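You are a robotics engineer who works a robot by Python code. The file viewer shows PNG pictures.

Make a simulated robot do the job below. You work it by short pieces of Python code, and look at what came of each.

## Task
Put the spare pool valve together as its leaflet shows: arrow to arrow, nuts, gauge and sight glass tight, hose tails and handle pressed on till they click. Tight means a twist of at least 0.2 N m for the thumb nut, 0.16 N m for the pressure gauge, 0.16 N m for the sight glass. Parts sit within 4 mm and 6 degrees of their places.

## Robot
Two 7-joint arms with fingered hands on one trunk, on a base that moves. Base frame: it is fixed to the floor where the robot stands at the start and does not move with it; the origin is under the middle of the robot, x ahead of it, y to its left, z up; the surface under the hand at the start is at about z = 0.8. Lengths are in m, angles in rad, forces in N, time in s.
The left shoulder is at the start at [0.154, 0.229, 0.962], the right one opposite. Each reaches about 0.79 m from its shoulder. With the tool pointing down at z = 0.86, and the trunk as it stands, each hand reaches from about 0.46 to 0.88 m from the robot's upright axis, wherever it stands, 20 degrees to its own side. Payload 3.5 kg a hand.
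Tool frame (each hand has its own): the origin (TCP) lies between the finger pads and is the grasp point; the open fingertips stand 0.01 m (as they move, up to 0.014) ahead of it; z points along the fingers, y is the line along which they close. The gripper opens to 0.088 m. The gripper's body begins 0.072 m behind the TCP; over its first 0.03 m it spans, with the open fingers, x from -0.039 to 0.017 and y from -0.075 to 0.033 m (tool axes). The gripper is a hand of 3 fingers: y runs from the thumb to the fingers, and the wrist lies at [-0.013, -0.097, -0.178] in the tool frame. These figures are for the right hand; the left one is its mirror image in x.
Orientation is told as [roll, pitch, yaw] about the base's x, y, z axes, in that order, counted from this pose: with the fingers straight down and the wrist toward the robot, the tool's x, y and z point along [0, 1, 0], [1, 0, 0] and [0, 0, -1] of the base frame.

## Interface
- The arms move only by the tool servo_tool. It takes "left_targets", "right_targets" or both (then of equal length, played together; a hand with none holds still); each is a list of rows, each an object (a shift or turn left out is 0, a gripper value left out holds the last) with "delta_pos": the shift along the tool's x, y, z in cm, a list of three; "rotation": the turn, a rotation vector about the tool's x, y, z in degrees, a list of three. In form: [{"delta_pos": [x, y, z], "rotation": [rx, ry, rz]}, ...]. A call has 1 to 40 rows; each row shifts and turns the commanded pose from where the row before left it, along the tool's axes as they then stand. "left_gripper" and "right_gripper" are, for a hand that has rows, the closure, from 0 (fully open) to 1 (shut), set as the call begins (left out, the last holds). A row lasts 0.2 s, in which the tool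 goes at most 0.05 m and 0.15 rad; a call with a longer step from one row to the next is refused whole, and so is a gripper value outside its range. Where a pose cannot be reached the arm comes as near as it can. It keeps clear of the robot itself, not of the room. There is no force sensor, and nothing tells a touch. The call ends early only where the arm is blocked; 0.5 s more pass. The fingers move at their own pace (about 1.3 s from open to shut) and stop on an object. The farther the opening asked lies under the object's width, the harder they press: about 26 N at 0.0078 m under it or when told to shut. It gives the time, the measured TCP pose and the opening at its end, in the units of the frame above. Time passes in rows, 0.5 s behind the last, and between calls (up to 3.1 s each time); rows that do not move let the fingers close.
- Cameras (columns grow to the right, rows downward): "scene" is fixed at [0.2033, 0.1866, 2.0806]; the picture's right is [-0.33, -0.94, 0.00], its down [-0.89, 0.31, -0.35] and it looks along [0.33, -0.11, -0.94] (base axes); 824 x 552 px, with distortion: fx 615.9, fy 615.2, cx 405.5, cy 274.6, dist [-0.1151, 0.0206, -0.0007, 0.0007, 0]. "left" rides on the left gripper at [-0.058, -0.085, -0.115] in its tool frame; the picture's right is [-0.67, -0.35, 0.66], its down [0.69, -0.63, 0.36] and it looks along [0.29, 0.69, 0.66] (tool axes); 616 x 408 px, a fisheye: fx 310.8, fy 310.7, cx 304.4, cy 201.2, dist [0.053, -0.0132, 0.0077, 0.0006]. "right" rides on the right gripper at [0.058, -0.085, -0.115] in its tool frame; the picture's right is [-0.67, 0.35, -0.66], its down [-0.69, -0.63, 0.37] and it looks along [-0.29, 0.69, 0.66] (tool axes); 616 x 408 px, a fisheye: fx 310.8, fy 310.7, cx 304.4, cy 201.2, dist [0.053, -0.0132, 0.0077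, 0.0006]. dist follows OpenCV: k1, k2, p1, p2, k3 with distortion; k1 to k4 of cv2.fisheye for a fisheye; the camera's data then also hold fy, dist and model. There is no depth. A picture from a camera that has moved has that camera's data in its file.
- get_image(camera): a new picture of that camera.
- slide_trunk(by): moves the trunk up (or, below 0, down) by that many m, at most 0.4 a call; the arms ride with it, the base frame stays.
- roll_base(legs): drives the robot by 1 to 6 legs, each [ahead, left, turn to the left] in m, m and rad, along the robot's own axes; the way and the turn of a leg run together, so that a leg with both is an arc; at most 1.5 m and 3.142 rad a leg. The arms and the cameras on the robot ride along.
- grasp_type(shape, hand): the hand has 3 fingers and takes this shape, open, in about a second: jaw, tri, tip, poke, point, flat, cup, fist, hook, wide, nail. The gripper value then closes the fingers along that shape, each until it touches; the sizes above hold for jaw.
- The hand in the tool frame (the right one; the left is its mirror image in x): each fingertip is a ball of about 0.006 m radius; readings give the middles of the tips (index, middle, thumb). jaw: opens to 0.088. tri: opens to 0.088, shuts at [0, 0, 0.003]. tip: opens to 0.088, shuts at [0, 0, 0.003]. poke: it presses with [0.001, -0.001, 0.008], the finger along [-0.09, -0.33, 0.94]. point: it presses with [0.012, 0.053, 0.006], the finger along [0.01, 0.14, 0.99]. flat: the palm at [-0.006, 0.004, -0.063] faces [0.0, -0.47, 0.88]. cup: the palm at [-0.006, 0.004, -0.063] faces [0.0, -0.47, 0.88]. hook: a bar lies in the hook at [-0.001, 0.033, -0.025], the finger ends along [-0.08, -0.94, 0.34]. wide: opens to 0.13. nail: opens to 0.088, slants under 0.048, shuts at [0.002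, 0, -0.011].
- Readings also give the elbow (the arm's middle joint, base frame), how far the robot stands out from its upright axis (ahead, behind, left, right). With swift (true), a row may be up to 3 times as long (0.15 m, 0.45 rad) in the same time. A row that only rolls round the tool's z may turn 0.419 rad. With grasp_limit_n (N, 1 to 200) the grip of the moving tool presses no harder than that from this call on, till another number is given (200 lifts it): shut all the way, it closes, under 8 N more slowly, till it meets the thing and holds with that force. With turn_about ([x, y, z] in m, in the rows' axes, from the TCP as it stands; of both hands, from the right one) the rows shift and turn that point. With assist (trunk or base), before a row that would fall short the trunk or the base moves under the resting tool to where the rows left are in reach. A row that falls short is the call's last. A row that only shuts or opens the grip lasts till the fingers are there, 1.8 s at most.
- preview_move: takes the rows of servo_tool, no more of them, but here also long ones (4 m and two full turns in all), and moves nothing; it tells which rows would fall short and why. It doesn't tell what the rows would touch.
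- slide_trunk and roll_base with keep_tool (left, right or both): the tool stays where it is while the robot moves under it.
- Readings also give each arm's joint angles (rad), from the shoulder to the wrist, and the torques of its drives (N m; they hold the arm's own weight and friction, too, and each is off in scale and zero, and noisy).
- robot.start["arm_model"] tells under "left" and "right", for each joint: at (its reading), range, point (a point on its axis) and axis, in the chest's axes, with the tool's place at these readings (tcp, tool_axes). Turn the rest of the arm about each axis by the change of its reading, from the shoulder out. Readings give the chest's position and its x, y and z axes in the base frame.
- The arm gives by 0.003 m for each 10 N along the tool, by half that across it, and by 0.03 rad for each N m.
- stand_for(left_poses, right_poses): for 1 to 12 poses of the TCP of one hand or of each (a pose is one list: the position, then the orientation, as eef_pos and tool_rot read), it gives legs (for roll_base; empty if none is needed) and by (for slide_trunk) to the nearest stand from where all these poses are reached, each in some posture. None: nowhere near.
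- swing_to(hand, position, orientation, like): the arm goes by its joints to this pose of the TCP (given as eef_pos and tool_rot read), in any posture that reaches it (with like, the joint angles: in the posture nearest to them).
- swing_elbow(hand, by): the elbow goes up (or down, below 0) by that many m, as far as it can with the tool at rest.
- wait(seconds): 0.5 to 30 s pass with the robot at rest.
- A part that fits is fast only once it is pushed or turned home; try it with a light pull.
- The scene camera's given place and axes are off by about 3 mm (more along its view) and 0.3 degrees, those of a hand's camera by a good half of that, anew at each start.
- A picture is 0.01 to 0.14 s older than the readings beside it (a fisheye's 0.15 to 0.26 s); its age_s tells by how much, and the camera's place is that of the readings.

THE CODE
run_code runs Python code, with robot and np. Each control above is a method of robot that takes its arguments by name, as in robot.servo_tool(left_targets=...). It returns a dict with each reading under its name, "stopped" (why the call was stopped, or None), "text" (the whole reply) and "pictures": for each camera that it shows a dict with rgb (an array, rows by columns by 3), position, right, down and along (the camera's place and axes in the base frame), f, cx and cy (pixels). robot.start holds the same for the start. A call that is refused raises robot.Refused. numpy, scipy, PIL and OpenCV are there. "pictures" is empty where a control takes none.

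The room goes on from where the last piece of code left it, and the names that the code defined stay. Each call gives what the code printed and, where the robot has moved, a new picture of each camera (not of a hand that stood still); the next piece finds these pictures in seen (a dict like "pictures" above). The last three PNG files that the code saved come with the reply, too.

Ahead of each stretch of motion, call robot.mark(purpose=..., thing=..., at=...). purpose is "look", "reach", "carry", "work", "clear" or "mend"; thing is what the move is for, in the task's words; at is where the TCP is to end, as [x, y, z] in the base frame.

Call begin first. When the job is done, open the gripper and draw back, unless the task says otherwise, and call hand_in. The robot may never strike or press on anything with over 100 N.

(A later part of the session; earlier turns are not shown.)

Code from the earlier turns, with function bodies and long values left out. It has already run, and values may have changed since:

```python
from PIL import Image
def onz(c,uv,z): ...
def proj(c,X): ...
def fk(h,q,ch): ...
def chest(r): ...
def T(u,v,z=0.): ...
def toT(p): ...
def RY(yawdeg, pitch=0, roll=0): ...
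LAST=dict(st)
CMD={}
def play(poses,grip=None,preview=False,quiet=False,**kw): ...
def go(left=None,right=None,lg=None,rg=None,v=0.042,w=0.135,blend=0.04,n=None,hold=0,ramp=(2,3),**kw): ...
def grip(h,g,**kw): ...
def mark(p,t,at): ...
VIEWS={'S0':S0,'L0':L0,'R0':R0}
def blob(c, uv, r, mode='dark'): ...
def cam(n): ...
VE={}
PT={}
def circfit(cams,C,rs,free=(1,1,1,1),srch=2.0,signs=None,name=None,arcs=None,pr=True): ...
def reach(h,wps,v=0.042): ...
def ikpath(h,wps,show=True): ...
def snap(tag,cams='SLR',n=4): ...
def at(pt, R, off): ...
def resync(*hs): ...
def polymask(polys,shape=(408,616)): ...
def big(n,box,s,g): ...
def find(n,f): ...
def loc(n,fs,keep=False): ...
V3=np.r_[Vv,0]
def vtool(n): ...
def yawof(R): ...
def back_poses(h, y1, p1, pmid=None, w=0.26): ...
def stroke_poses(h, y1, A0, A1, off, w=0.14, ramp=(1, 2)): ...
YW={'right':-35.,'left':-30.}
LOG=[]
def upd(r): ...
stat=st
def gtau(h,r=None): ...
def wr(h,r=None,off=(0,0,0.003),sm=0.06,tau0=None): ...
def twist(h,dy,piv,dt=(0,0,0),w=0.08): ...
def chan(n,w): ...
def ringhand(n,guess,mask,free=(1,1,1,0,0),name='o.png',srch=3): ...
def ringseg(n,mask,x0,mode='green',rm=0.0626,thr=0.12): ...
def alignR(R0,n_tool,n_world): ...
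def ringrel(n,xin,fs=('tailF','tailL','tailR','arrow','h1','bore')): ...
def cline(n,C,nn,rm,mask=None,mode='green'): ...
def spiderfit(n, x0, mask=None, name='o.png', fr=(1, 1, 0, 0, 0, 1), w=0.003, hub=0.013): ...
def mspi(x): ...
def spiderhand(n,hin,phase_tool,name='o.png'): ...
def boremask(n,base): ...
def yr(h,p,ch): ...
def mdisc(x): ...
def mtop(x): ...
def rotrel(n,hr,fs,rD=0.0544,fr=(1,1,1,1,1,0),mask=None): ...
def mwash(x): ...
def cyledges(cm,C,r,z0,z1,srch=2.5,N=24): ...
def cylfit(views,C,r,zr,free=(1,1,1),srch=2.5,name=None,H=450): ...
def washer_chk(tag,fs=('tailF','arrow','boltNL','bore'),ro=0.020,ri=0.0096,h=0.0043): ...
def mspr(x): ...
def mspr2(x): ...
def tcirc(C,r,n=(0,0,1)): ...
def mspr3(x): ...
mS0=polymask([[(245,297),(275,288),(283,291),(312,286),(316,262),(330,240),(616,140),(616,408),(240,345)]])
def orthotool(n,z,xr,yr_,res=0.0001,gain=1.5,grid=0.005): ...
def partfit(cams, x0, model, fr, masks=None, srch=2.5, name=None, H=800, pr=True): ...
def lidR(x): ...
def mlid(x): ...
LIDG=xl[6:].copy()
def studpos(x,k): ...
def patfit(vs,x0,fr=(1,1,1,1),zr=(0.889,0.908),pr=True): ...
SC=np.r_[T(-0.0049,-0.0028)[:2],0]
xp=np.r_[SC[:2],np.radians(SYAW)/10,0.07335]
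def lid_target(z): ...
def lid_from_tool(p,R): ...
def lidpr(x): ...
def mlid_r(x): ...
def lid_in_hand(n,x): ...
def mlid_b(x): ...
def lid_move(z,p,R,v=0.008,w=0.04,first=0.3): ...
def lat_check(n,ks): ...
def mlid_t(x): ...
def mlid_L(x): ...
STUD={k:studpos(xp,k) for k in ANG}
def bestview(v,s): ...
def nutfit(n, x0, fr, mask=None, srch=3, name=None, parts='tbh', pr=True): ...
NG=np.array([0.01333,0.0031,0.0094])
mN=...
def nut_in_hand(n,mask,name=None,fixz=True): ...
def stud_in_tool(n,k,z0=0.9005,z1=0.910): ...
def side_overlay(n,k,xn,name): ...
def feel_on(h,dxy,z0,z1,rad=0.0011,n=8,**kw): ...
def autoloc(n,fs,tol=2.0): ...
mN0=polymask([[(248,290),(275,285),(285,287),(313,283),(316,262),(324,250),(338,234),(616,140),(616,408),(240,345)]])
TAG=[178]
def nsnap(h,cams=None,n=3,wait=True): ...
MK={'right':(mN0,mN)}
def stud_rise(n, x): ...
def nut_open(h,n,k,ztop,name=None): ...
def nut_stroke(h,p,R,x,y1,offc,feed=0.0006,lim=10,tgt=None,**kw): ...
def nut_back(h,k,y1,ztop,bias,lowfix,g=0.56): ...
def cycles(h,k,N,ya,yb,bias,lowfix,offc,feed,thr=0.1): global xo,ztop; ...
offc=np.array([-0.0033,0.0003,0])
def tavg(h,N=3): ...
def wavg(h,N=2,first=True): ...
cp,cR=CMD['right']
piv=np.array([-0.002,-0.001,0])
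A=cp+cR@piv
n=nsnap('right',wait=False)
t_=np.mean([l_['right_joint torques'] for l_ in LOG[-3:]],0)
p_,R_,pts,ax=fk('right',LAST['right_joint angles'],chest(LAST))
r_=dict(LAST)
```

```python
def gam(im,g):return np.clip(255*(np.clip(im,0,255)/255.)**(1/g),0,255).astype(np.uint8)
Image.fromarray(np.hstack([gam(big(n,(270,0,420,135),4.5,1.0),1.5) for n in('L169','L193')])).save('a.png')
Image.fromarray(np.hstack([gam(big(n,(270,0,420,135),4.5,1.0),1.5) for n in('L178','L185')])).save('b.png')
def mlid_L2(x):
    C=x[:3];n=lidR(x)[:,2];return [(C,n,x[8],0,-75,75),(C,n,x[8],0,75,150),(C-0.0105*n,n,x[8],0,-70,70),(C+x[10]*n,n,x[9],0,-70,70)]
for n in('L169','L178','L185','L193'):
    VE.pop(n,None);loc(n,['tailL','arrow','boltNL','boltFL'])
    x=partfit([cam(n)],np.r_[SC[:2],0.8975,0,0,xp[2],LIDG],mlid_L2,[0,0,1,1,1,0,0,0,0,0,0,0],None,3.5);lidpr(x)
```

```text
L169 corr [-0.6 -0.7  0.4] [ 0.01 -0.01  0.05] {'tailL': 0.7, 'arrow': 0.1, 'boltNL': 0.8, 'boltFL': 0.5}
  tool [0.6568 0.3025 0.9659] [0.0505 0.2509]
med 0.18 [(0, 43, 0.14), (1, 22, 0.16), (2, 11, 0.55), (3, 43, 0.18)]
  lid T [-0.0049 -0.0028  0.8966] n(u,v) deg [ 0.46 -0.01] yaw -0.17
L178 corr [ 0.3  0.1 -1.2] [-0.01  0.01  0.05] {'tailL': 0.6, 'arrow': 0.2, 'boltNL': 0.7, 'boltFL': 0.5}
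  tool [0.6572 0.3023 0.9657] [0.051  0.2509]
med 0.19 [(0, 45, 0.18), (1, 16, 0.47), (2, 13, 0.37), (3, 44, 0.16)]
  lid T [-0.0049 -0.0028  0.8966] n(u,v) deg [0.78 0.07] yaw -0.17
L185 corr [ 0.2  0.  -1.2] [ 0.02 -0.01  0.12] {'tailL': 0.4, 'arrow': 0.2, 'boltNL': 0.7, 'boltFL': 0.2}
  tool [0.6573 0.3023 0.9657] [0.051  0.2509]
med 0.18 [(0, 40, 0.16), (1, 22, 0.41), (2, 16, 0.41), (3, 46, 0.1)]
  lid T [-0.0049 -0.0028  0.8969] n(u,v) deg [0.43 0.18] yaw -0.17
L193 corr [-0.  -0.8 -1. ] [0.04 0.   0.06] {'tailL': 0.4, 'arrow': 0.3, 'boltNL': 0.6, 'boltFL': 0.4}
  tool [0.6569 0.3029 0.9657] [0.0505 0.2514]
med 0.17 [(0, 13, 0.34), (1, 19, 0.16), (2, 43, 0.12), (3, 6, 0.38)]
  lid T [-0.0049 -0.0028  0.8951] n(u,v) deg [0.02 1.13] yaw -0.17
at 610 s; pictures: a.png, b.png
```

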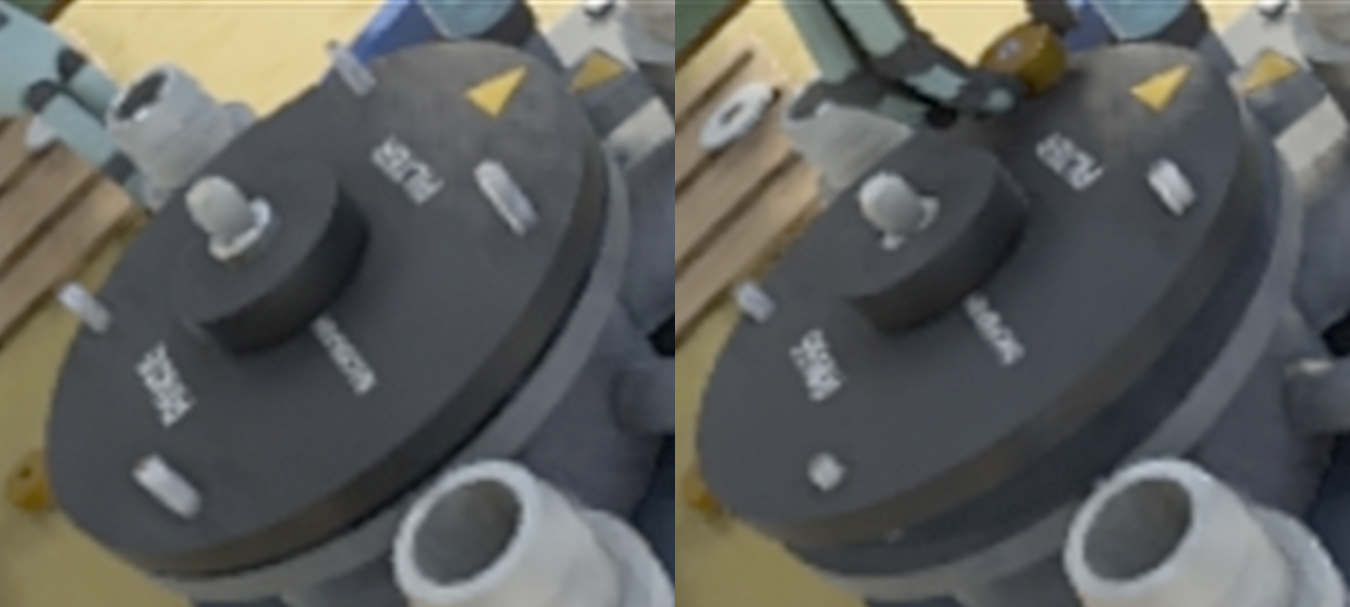

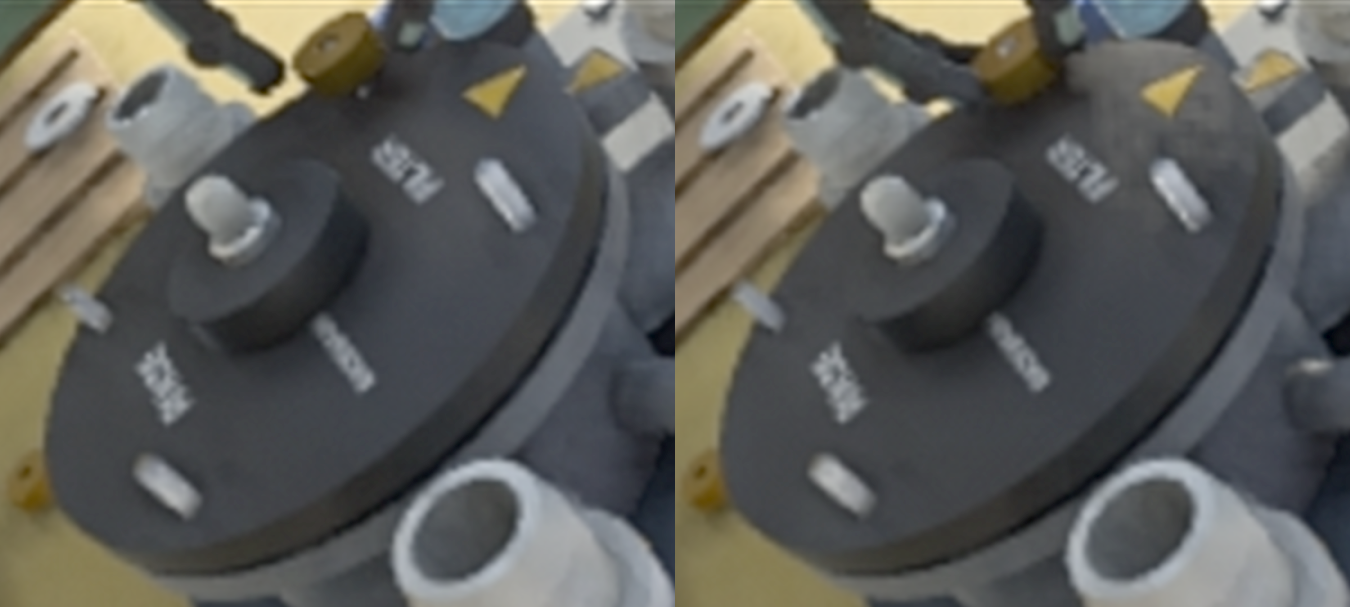

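```python
Image.fromarray(np.vstack([np.hstack([gam(big(n,(320,300,450,408),3.2,1.0),1.6) for n in('R184','R186','R187')]),np.hstack([gam(big(n,(320,300,450,408),3.2,1.0),1.6) for n in('R188','R183','R180')])])).save('a.png')
Image.fromarray(np.hstack([gam(big(n,(20,30,320,330),2.2,1.0),1.6) for n in('R185','R189')])).save('b.png')
```

```text
at 610 s; pictures: a.png, b.png
```

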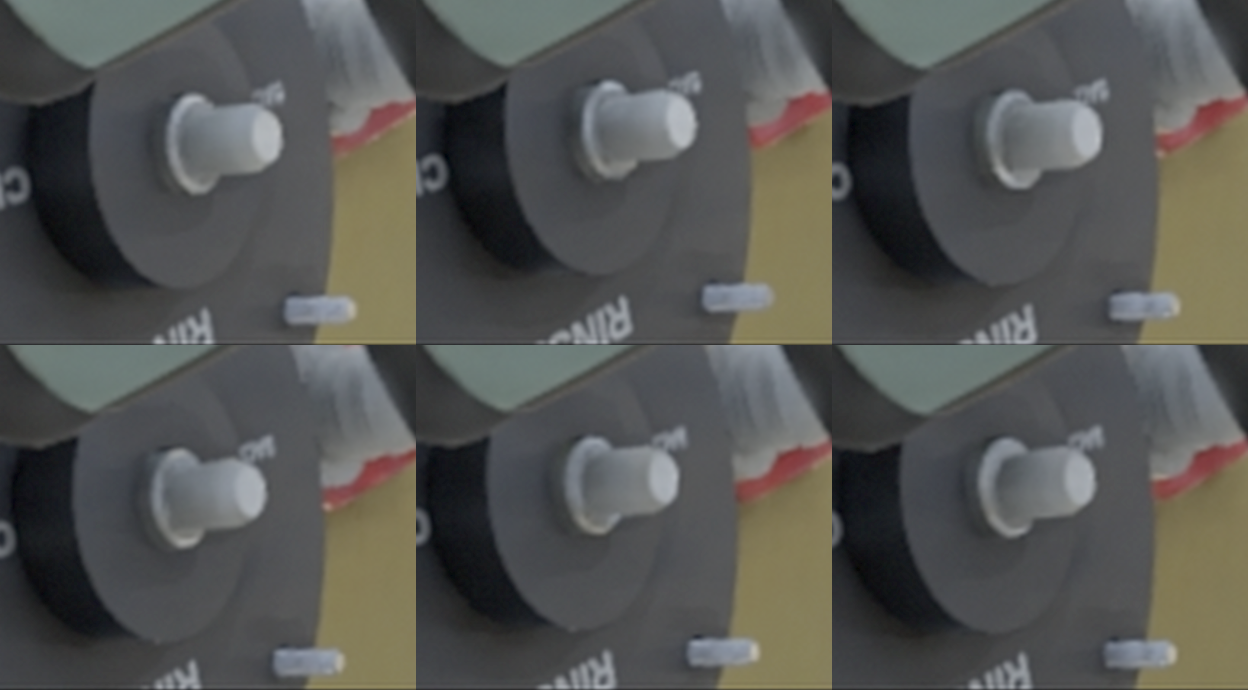

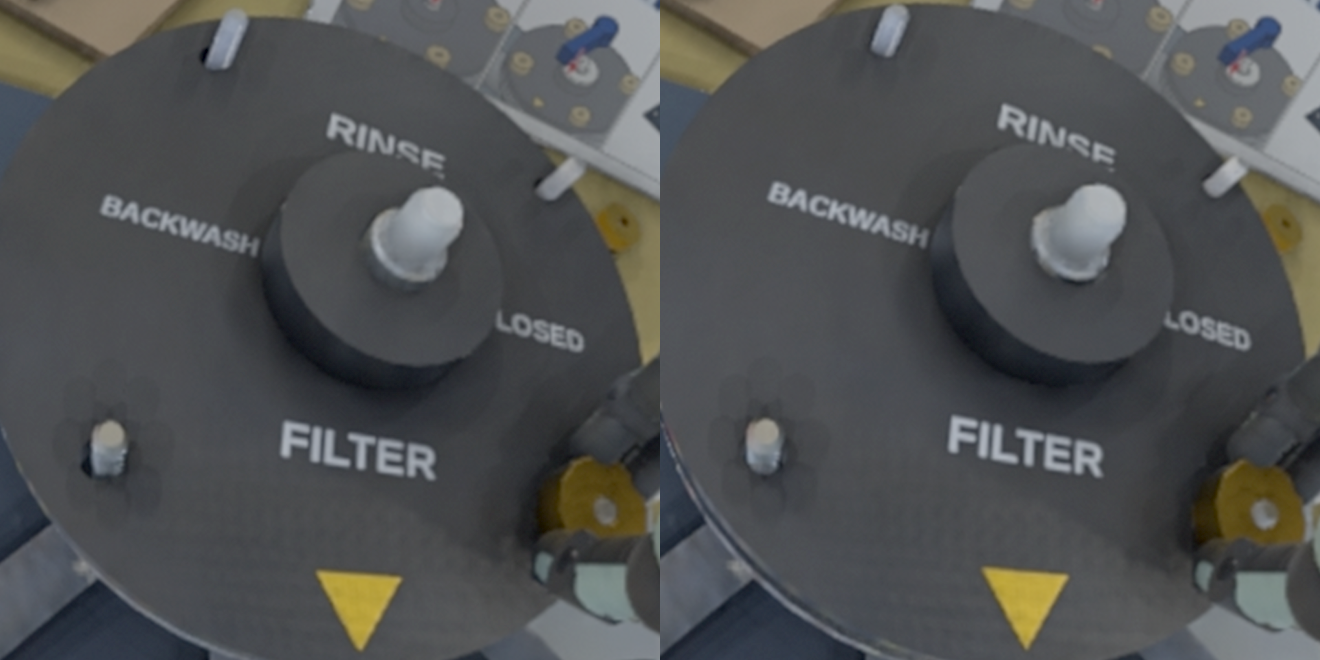

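```python
resync('right');cp,cR=CMD['right'];YW['right']=yawof(cR)
A=cp+cR@offc;A1=A+cR@np.array([0.0015,-0.0003,0])
P_=stroke_poses('right',YW['right']+92,A,A1,offc,w=0.11,ramp=(1,2))
mark('mend','thumb nut',P_[-1][0])
r=play({'right':P_},quiet=True);stat('right')
n=nsnap('right','SLR');wr('right');xn=nut_in_hand(n,mN)
Image.fromarray(np.hstack([gam(big(m,(270,0,420,135),4.5,1.0),1.5) for m in('L169','L'+n[1:])])).save('a.png')
```

```text
yaw 113 tau [17.1, 5.46, 12.55, -3.99, -1.23, 1.39, -0.54] dev [-2.3 -1.3 -1.2] tips [[6.0, 10.4], [-11.2, 16.8], [1.7, -12.6]]
  F [13.9  3.4  3.3] Ftool [-14.1   2.5  -3.3] M [-0.01 -0.03  0.14] sdMz 0.06 chi2 [14.6]
nut top T [-0.0632 -0.0597  0.9135] tool [ 0.0004  0.0001 -0.0028] n tool [ 0.149  0.014 -0.989] [13.33  3.1   9.4 ] phase 27.5 (from tool y -6.1) contrast 24 med 0.49 62
at 614 s; pictures: scene, right, a.png
```

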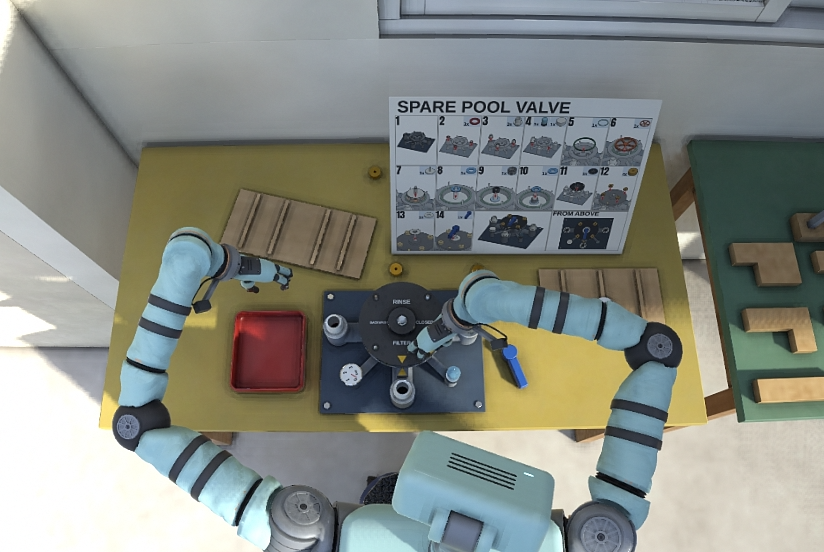

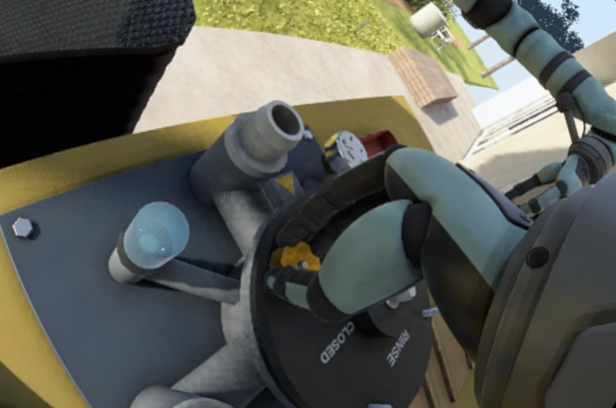

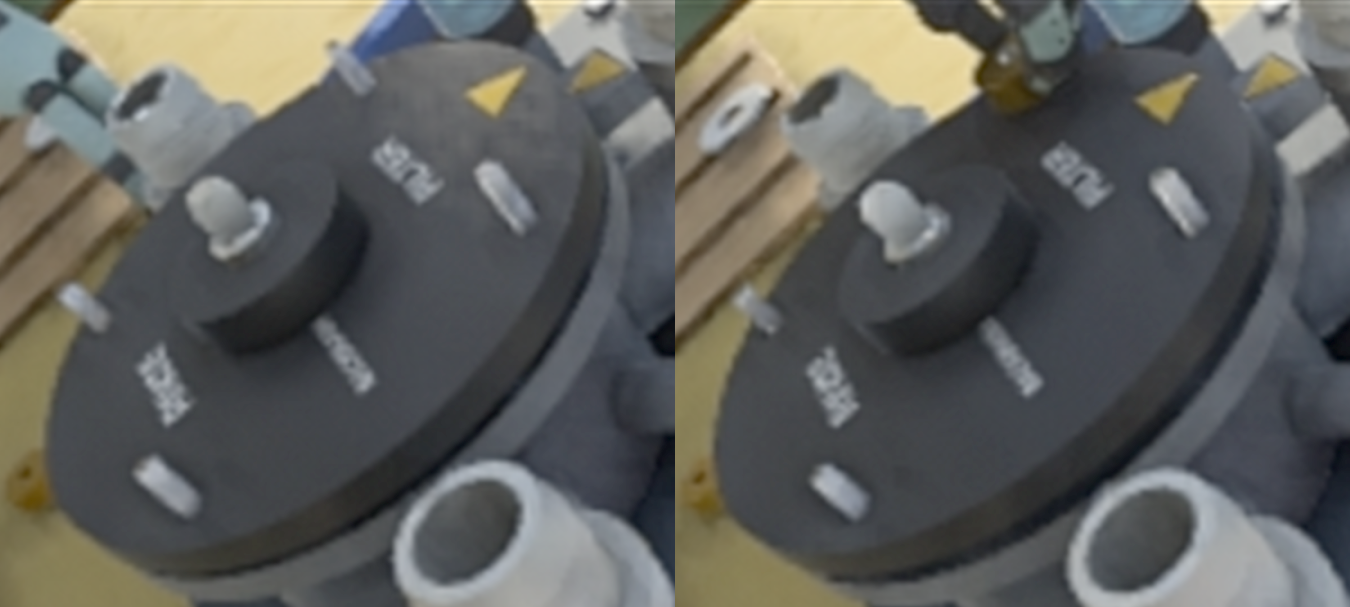

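```python
ztop=0.9128
resync('right');cp,cR=CMD['right']
p1=at(STUD['NR']+[0,0,ztop],RY(60),[-0.0014,-0.001,-0.0025])-0.0005*V3+[0,0,0.001]
mark('mend','thumb nut',p1)
P_=[(cp,cR)]+back_poses('right',60,p1,p1,w=0.2)
r=play({'right':P_},{'right':0.55})
n=nsnap('right','SLR');wr('right')
FS=['tailF','tailR','tailL','boltNR','boltNL','arrow','stemtop']
p,R,xo=nut_open('right',n,'NR',ztop,'b.png')
Image.fromarray(np.hstack([gam(big(m,(270,0,420,135),4.5,1.0),1.5) for m in('L169','L'+n[1:])])).save('a.png')
print(LAST['robot x, y, heading'],[l_['robot x, y, heading'] for l_ in LOG[-30::10]])
```

```text
t 617.3 stopped None
right p [0.4624 0.0499 0.9119] T [-0.0526 -0.0507] rpyT [-0.6  0.2 60.2] dev mm [5.6 1.  0.6] deg [-0.54 -0.25  0.18] w 0.0402
   q [ 2.203  0.85  -1.796  2.08   1.543 -0.667  0.956] elb [0.2648, -0.2491, 1.2151] tau [13.26, 3.91, 7.88, -1.14, -0.19, 0.12, -0.01]
  F [-0.4 -0.1 -0.2] Ftool [ 0.2 -0.4  0.2] M [-0.   -0.    0.05] sdMz 0.06 chi2 [0.4]
R195 corr [-0.9 -0.8 -1.6] [-0.08 -0.   -0.08] {'tailF': 0.1, 'tailL': 0.3, 'boltNL': 0.9, 'arrow': 0.1}
  tool [0.4623 0.0502 0.912 ] [-0.0528 -0.0504]
nut top T [-0.0569 -0.0546  0.9129] tool [ 0.0014 -0.0057 -0.0009] n tool [-0.01  -0.007 -1.   ] [13.33  3.1   9.4 ] phase 24.0 (from tool y 12.6) contrast 92 med 0.27 165
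  stud tip over nut top 2.4 mm (52)
[0.041, 0.1766, -0.373] [[0.041, 0.1766, -0.373], [0.0411, 0.1766, -0.373], [0.041, 0.1766, -0.373]]
at 618 s; pictures: scene, right, b.png, a.png
```

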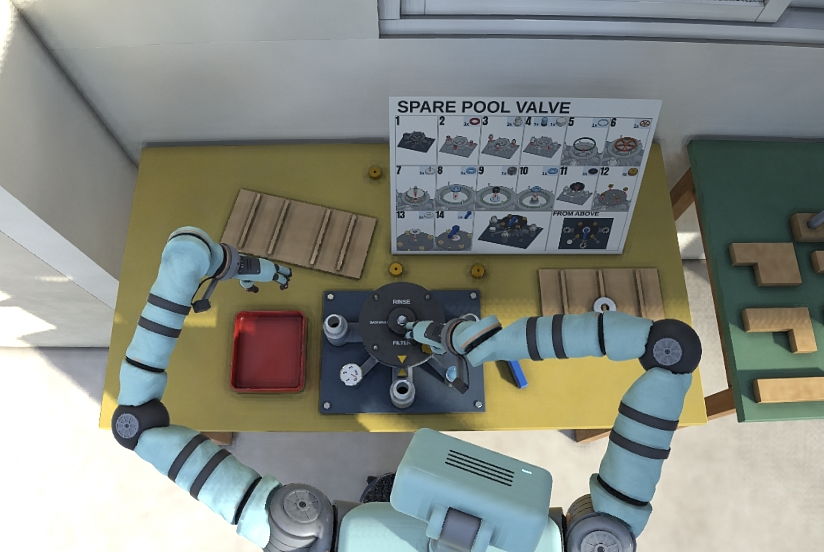

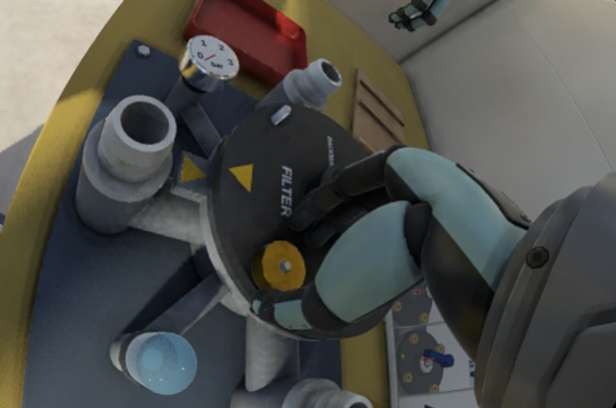

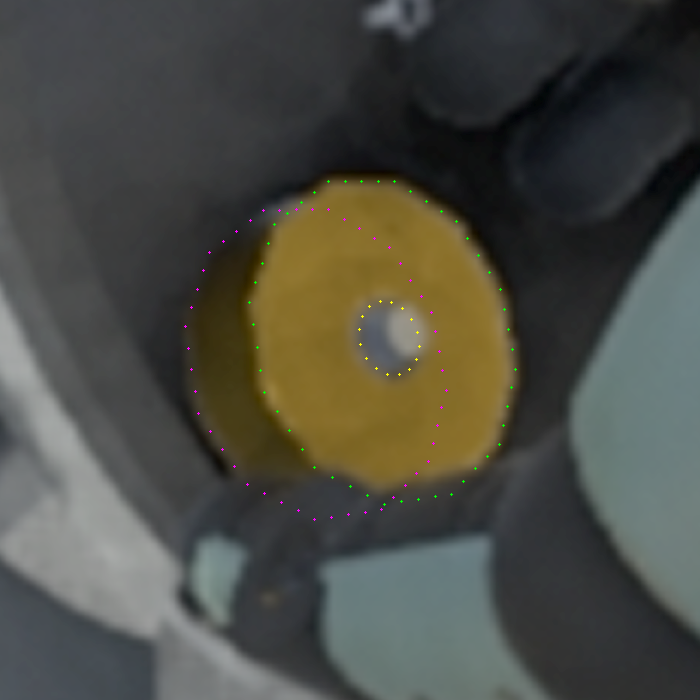

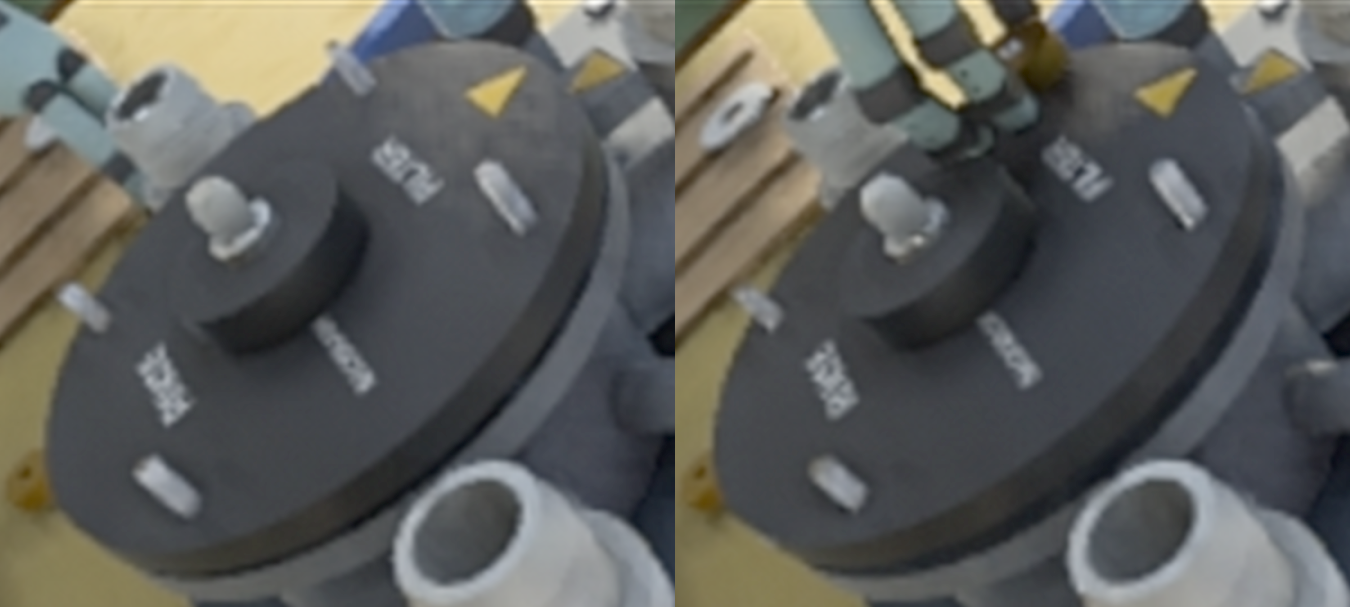

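```python
resync('right');cp,cR=CMD['right'];YW['right']=yawof(cR)
d=cR@(R.T@(xo[:3]-p)-np.array([-0.0014,-0.001,-0.003]))
r=play({'right':[(cp+d*0.6,cR),(cp+d,cR)]},quiet=True)
oc=np.array([-0.0018,-0.0006,0]);A=cp+d+cR@oc
P_=[(cp+d,cR)]+stroke_poses('right',YW['right']+68,A,A,oc,w=0.12,ramp=(1,2))
mark('mend','thumb nut',P_[-1][0])
r=play({'right':P_},{'right':1.0},quiet=True,grasp_limit_n=12);stat('right')
n=nsnap('right','SLR');wr('right');xn=nut_in_hand(n,mN)
Image.fromarray(np.hstack([gam(big(m,(270,0,420,135),4.5,1.0),1.5) for m in('L169','L'+n[1:])])).save('a.png')
```

```text
yaw 128 tau [16.36, 4.59, 9.67, -0.77, -0.13, 0.48, -0.1] dev [-3.  -1.2  0.7] tips [[4.7, 12.2], [-9.5, 14.0], [0.6, -17.6]]
  F [ 1.6 -0.1  1.6] Ftool [-1.5 -0.6 -1.6] M [-0.02 -0.01  0.02] sdMz 0.05 chi2 [1.1]
nut top T [-0.0563 -0.0536  0.9122] tool [-0.0029 -0.0017 -0.0028] n tool [-0.009 -0.006 -1.   ] [13.33  3.1   9.4 ] phase 26.0 (from tool y 6.9) contrast 66 med 0.24 125
at 623 s; pictures: scene, right, a.png
```

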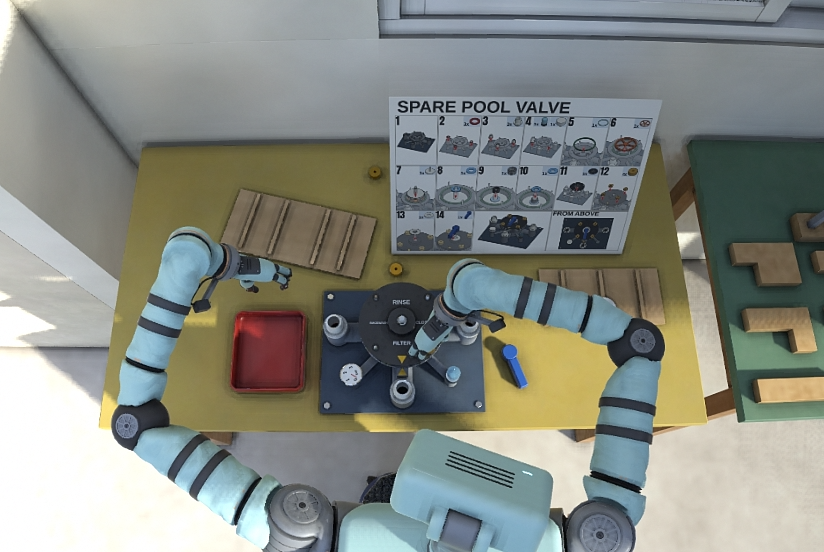

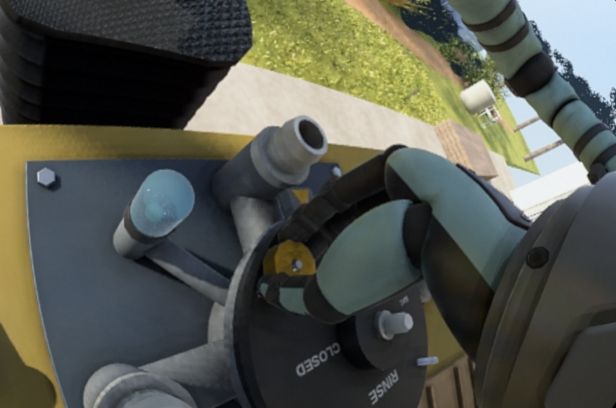

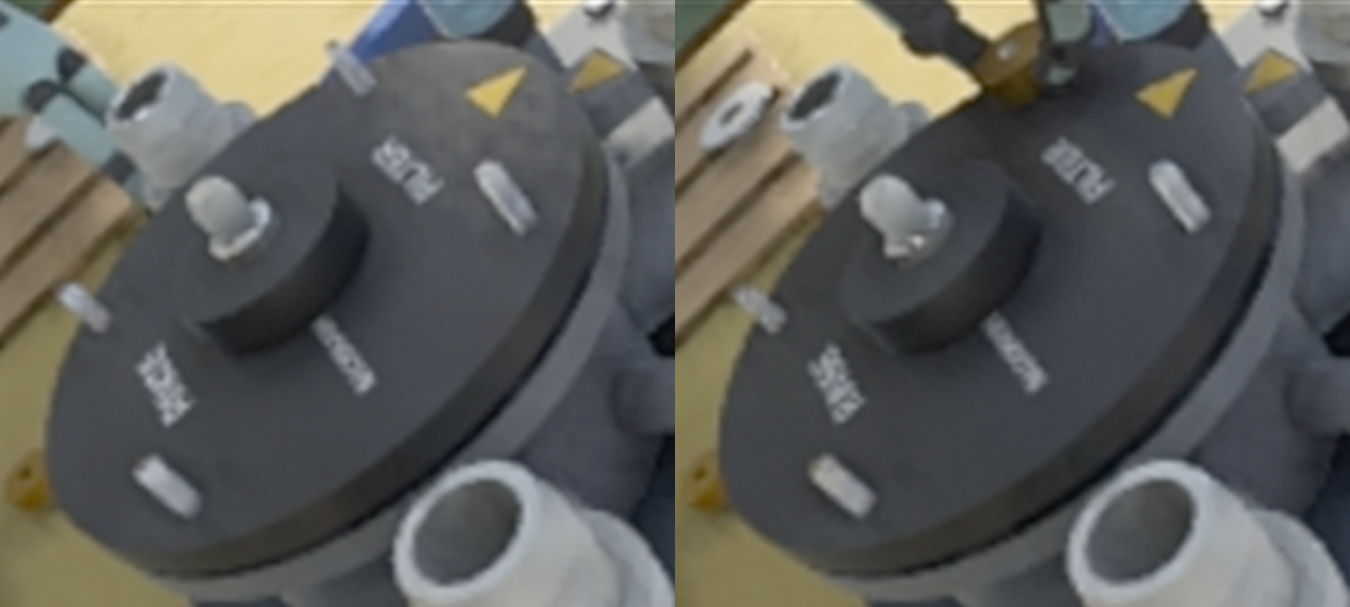

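```python
resync('right','left');cp,cR=CMD['right']
phR=at(np.r_[PT['nutB'][:2],0.838],RY(90),[-0.0012,-0.001,0])
wR=[(cp+[0,0,0.045],None),(T(0.08,-0.16,0.955),RY(100)),(phR+[0,0,0.05],RY(90)),(phR,RY(90))]
phL=at(np.r_[PT['nutA'][:2],0.838],RY(-95),[0.0012,-0.001,0])
wL=[(T(0.135,0.06,0.95),RY(-92)),(phL+[0,0,0.05],RY(-95)),(phL,RY(-95))]
reach('right',wR+[(phR-[0,0,0.027],RY(90))]);reach('left',wL+[(phL-[0,0,0.027],RY(-95))])
pF=STUD['FL']+[0,0,0.912]
for ya,yb in((55,-125),(45,-130),(60,-115)):
    reach('left',wL+[(phL+[0,0,0.12],RY(-95)),(pF+[0,0,0.04],RY(-20)),(pF+[0,0,0.03],RY(ya)),(pF,RY(ya)),(pF,RY(-30)),(pF,RY(yb)),(pF,RY(-30)),(pF,RY(ya)),(pF,RY(-30)),(pF,RY(yb))])
ikpath('left',wL+[(phL+[0,0,0.12],RY(-95)),(pF+[0,0,0.04],RY(-20)),(pF+[0,0,0.03],RY(55)),(pF,RY(55)),(pF,RY(-30)),(pF,RY(-125)),(pF,RY(-30)),(pF,RY(55))])
```

```text
every row is in reach
every row is in reach
left hand would fall short: row 8 (row 8: the arm would meet the other arm; short by 0.005 m and 0.227 rad; another posture of the arm reaches the last pose; with assist the robot looks for a place from which the rows are in reach)
every row is in reach
every row is in reach
[0.135 0.06  0.95 ] e 0.0000 [ 1.53  0.84 -0.81  1.08  2.43 -1.81 -0.43] elb [-0.1   0.28  1.06]
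[0.142 0.009 0.888] e 0.0002 [ 1.49  0.67 -0.83  0.98  2.3  -1.71 -0.55] elb [-0.09  0.24  1.03]
[0.142 0.009 0.838] e 0.0001 [ 1.41  0.63 -0.83  0.94  2.23 -1.64 -0.64] elb [-0.09  0.23  1.  ]
[0.142 0.009 0.958] e 0.0001 [ 1.61  0.7  -0.83  0.95  2.41 -1.83 -0.44] elb [-0.08  0.23  1.07]
[0.047 0.049 0.952] e 0.0000 [ 1.59  1.2  -1.09  2.06  1.61 -1.5   1.43] elb [-0.15  0.36  1.11]
[0.047 0.049 0.942] e 0.0000 [ 2.25  0.84 -1.88  1.81  2.16 -1.93  2.97] elb [-0.12  0.22  1.23]
[0.047 0.049 0.912] e 0.0001 [ 2.23  0.8  -1.95  1.82  2.09 -1.83  2.97] elb [-0.11  0.22  1.22]
[0.047 0.049 0.912] e 0.0000 [ 1.86  1.27 -1.58  2.06  1.49 -1.01  1.19] elb [-0.16  0.36  1.15]
[0.047 0.049 0.912] e 0.0001 [ 1.67  0.98 -1.3   1.35  2.82 -1.74 -0.92] elb [-0.11  0.3   1.1 ]
[0.047 0.049 0.912] e 0.0000 [ 1.95  1.26 -1.69  2.06  1.48 -0.94  1.2 ] elb [-0.16  0.35  1.17]
[0.047 0.049 0.912] e 0.0001 [ 2.27  0.78 -1.99  1.82  2.09 -1.78  2.95] elb [-0.12  0.21  1.23]
at 623 s; pictures: scene
```

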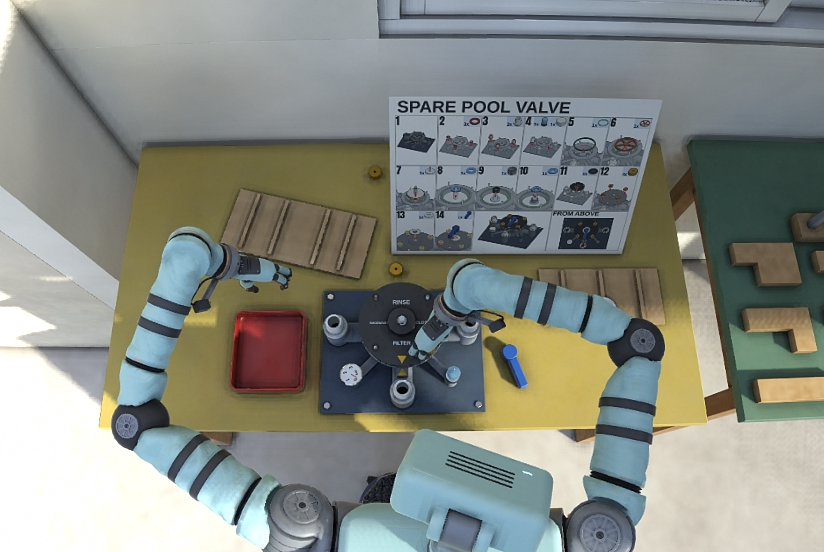

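```python
mark('clear','thumb nut',CMD['right'][0])
r=grip('right',0.53,quiet=True)
mark('reach','thumb nut',phL)
r=go(right=wR,left=wL,blend=0.03,lg=0.53);YW['right']=90;YW['left']=-95
n=nsnap('right','SLR',4);t=n[1:]
MK['left']=(np.roll(mN0[:,::-1],-10,1),np.roll(mN[:,::-1],-10,1))
def nut_table(h,n,k,mask,name=None):
    x=np.r_[PT[k][:2],0.8147,0,0,NG,0];cm=cam(n);px=np.linalg.norm(x[:3]-cm['position'])/cm['f']
    uv=blob(cm,proj(cm,x[:3]),0.0035/px,'dark');x[:3]=onz(cm,np.array([uv]),0.8147)
    x=nutfit(n,x,[1,1,0,0,0,0,0,0,1],mask,3,pr=False);x=nutfit(n,x,[1,1,1,0,0,0,0,0,1],mask,2,name);return x
xB=nut_table('right','R'+t,'nutB',None,'a.png');xA=nut_table('left','L'+t,'nutA',None,'b.png')
```

```text
tips [[0.0053, 0.0261, 0.0029], [-0.009, 0.0269, 0.0035], [0.0004, -0.0268, 0.003]]
t 627.2 stopped None
left p [0.6664 0.0429 0.8376] T [0.1428 0.0081] rpyT [ -0.1   0.2 -94.7] dev mm [ 0.9 -0.9 -0.4] deg [ 0.23 -0.04  0.25] w 0.041
   q [ 1.412  0.656 -0.822  1.004  2.231 -1.641 -0.602] elb [0.5135, 0.3366, 1.0009] tau [15.72, 6.05, 4.29, 0.89, 0.26, 0.45, 0.27]
right p [ 0.6027 -0.123   0.8352] T [ 0.1357 -0.1694] rpyT [ 0.4  0.2 90.4] dev mm [ 0.6  0.2 -2.8] deg [-0.04  0.43  0.38] w 0.041
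   q [ 1.576  0.646 -1.173  0.937  2.436 -1.44  -0.724] elb [0.3, -0.2509, 1.0365] tau [18.25, 5.48, 7.63, 0.51, 0.24, 0.15, -0.04]
nut top T [ 0.1364 -0.1715  0.8144] tool [-0.0011 -0.0033  0.0202] n tool [ 0.008 -0.006 -1.   ] [13.33  3.1   9.4 ] phase 12.5 (from tool y 0.9) contrast 101 med 0.24 229
nut top T [0.146  0.0088 0.8115] tool [ 0.0012 -0.0013  0.0219] n tool [ 0.003 -0.004 -1.   ] [13.33  3.1   9.4 ] phase 22.5 (from tool y -14.1) contrast 35 med 0.44 192
at 628 s; pictures: scene, right, left, a.png, b.png
```

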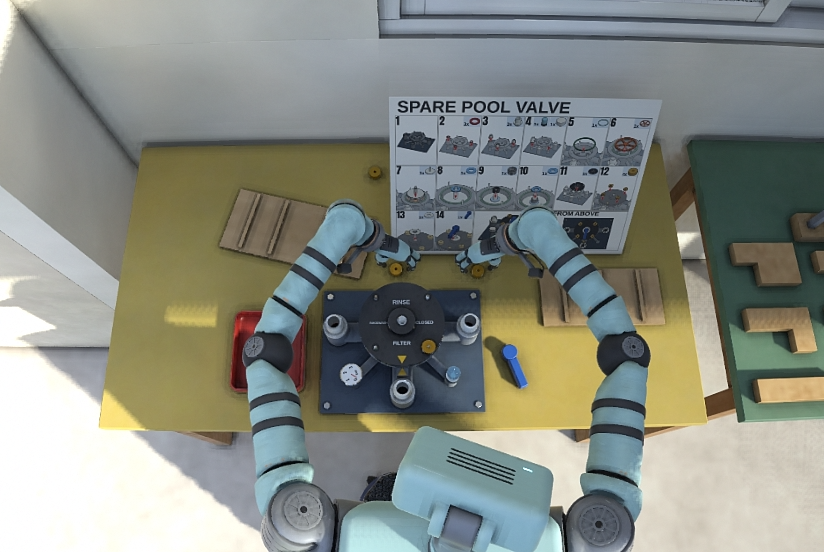

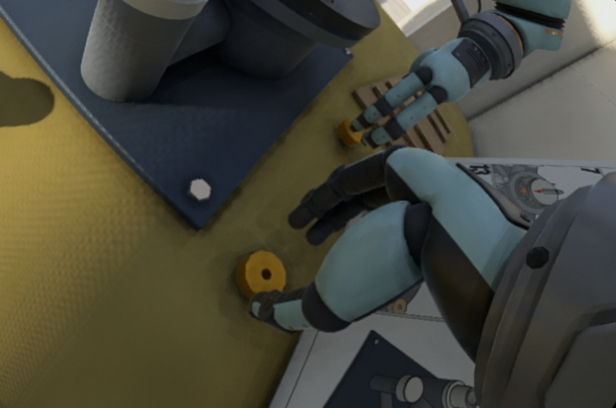

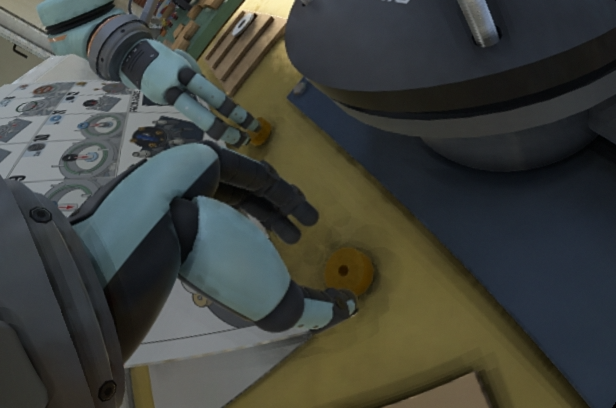

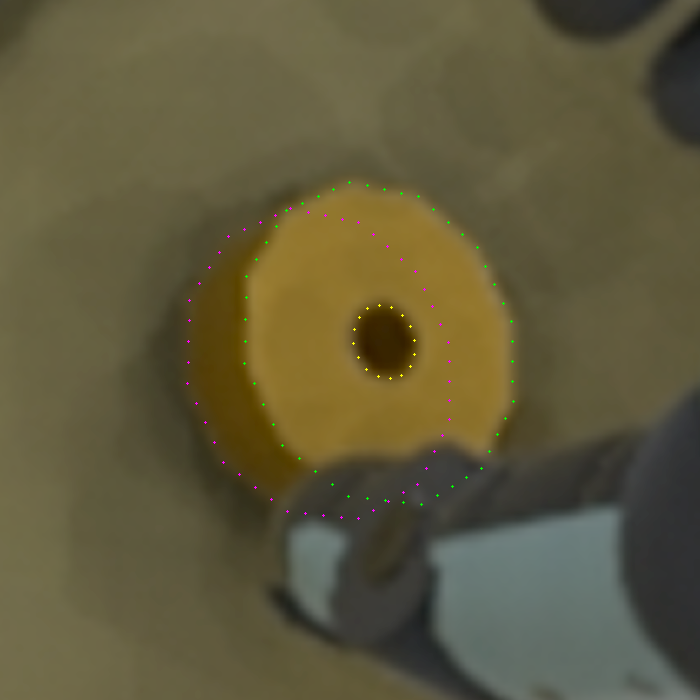

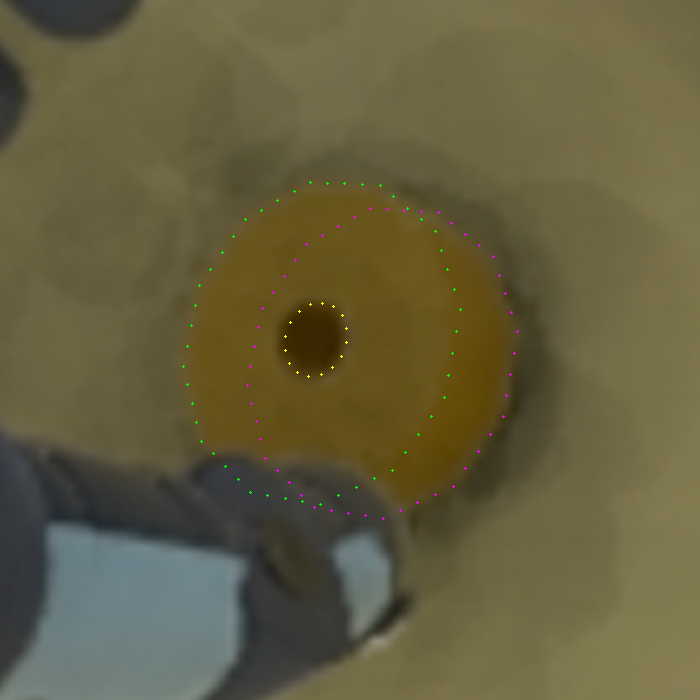

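```python
nL='L'+t
def hole_on(n,x0,z):
    cm=cam(n);px=np.linalg.norm(x0[:3]-cm['position'])/cm['f'];C=onz(cm,np.array([blob(cm,proj(cm,x0[:3]),0.0035/px,'dark')]),z)
    C=circfit([cm],C,[0.0031],free=(1,1,0,0),srch=1.5,signs=[1],pr=False)[:3];p,R=vtool(n);return C,R.T@(C-p)
VIEWS['Lq']=chan(nL,[1.2,0,-1.8]);VIEWS['Lq']={**VIEWS[nL],'rgb':VIEWS['Lq']['rgb']}
C,oA=hole_on(nL,xA,0.8147);print(toT(C),oA)
x=nutfit('Lq',np.r_[C,0,0,NG,0],[1,1,1,0,0,0,0,0,1],np.roll(polymask([[(248,290),(275,285),(285,287),(313,283),(316,262),(324,250),(338,234),(616,140),(616,408),(240,345)]])[:,::-1],-10,1),2,None,parts='tb')
p,R=vtool('R'+t);oB=R.T@(xB[:3]-p)
resync('left','right')
dR=CMD['right'][1]@(oB-[-0.0012,-0.001,-0.002]);dL=CMD['left'][1]@(oA+[0.0002,0.0003,0.0004]-[0.0012,-0.001,-0.002])
mark('reach','thumb nut',CMD['left'][0]+dL)
r=go(right=[(CMD['right'][0]+dR*[1,1,0.3],RY(91)),(CMD['right'][0]+dR,RY(91))],left=[(CMD['left'][0]+dL*[1,1,0.3],RY(-95)),(CMD['left'][0]+dL,RY(-95))],v=0.010,blend=0.004,quiet=True)
n=nsnap('right','LR',4);t=n[1:]
xB=nutfit('R'+t,xB,[1,1,0,0,0,0,0,0,1],mS0,4,pr=False);xB=nutfit('R'+t,xB,[1,1,1,0,0,0,0,0,1],mS0,2,'a.png')
def lq(n):VIEWS['Lq']={**VIEWS[n],'rgb':chan(n,[1.2,0,-1.8])['rgb']};VE['Lq']=VE.get(n,np.zeros(6));return 'Lq'
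C,oA=hole_on('L'+t,np.r_[C],0.8147);print(toT(C),oA)
xA=nutfit(lq('L'+t),np.r_[C,0,0,NG,0],[1,1,1,0,0,0,0,0,1],MK['left'][0],2,None,parts='tb')
xA=nutfit('L'+t,xA,[1,1,1,0,0,0,0,0,1],MK['left'][0],2,'b.png')
```

```text
[0.145  0.0105 0.8147] [ 0.0001 -0.0029  0.0187]
nut top T [0.1471 0.0069 0.8087] tool [0.0024 0.0006 0.0247] n tool [ 0.003 -0.004 -1.   ] [13.33  3.1   9.4 ] phase 22.5 (from tool y -14.1) contrast 69 med 0.28 172
nut top T [ 0.137  -0.1721  0.8138] tool [-0.0011 -0.0004  0.0005] n tool [-0.003 -0.001 -1.   ] [13.33  3.1   9.4 ] phase 13.5 (from tool y 1.3) contrast 110 med 0.23 247
[0.1441 0.0108 0.8147] [ 0.0012 -0.001  -0.0016]
nut top T [0.1467 0.006  0.8079] tool [0.0042 0.0035 0.0052] n tool [ 0.     0.007 -1.   ] [13.33  3.1   9.4 ] phase 24.0 (from tool y -12.0) contrast 80 med 0.3 186
nut top T [0.1442 0.0106 0.8142] tool [ 0.0013 -0.0008 -0.0011] n tool [ 0.     0.007 -1.   ] [13.33  3.1   9.4 ] phase 24.0 (from tool y -12.0) contrast 80 med 0.25 191
at 630 s; pictures: scene, right, left, a.png, b.png
```

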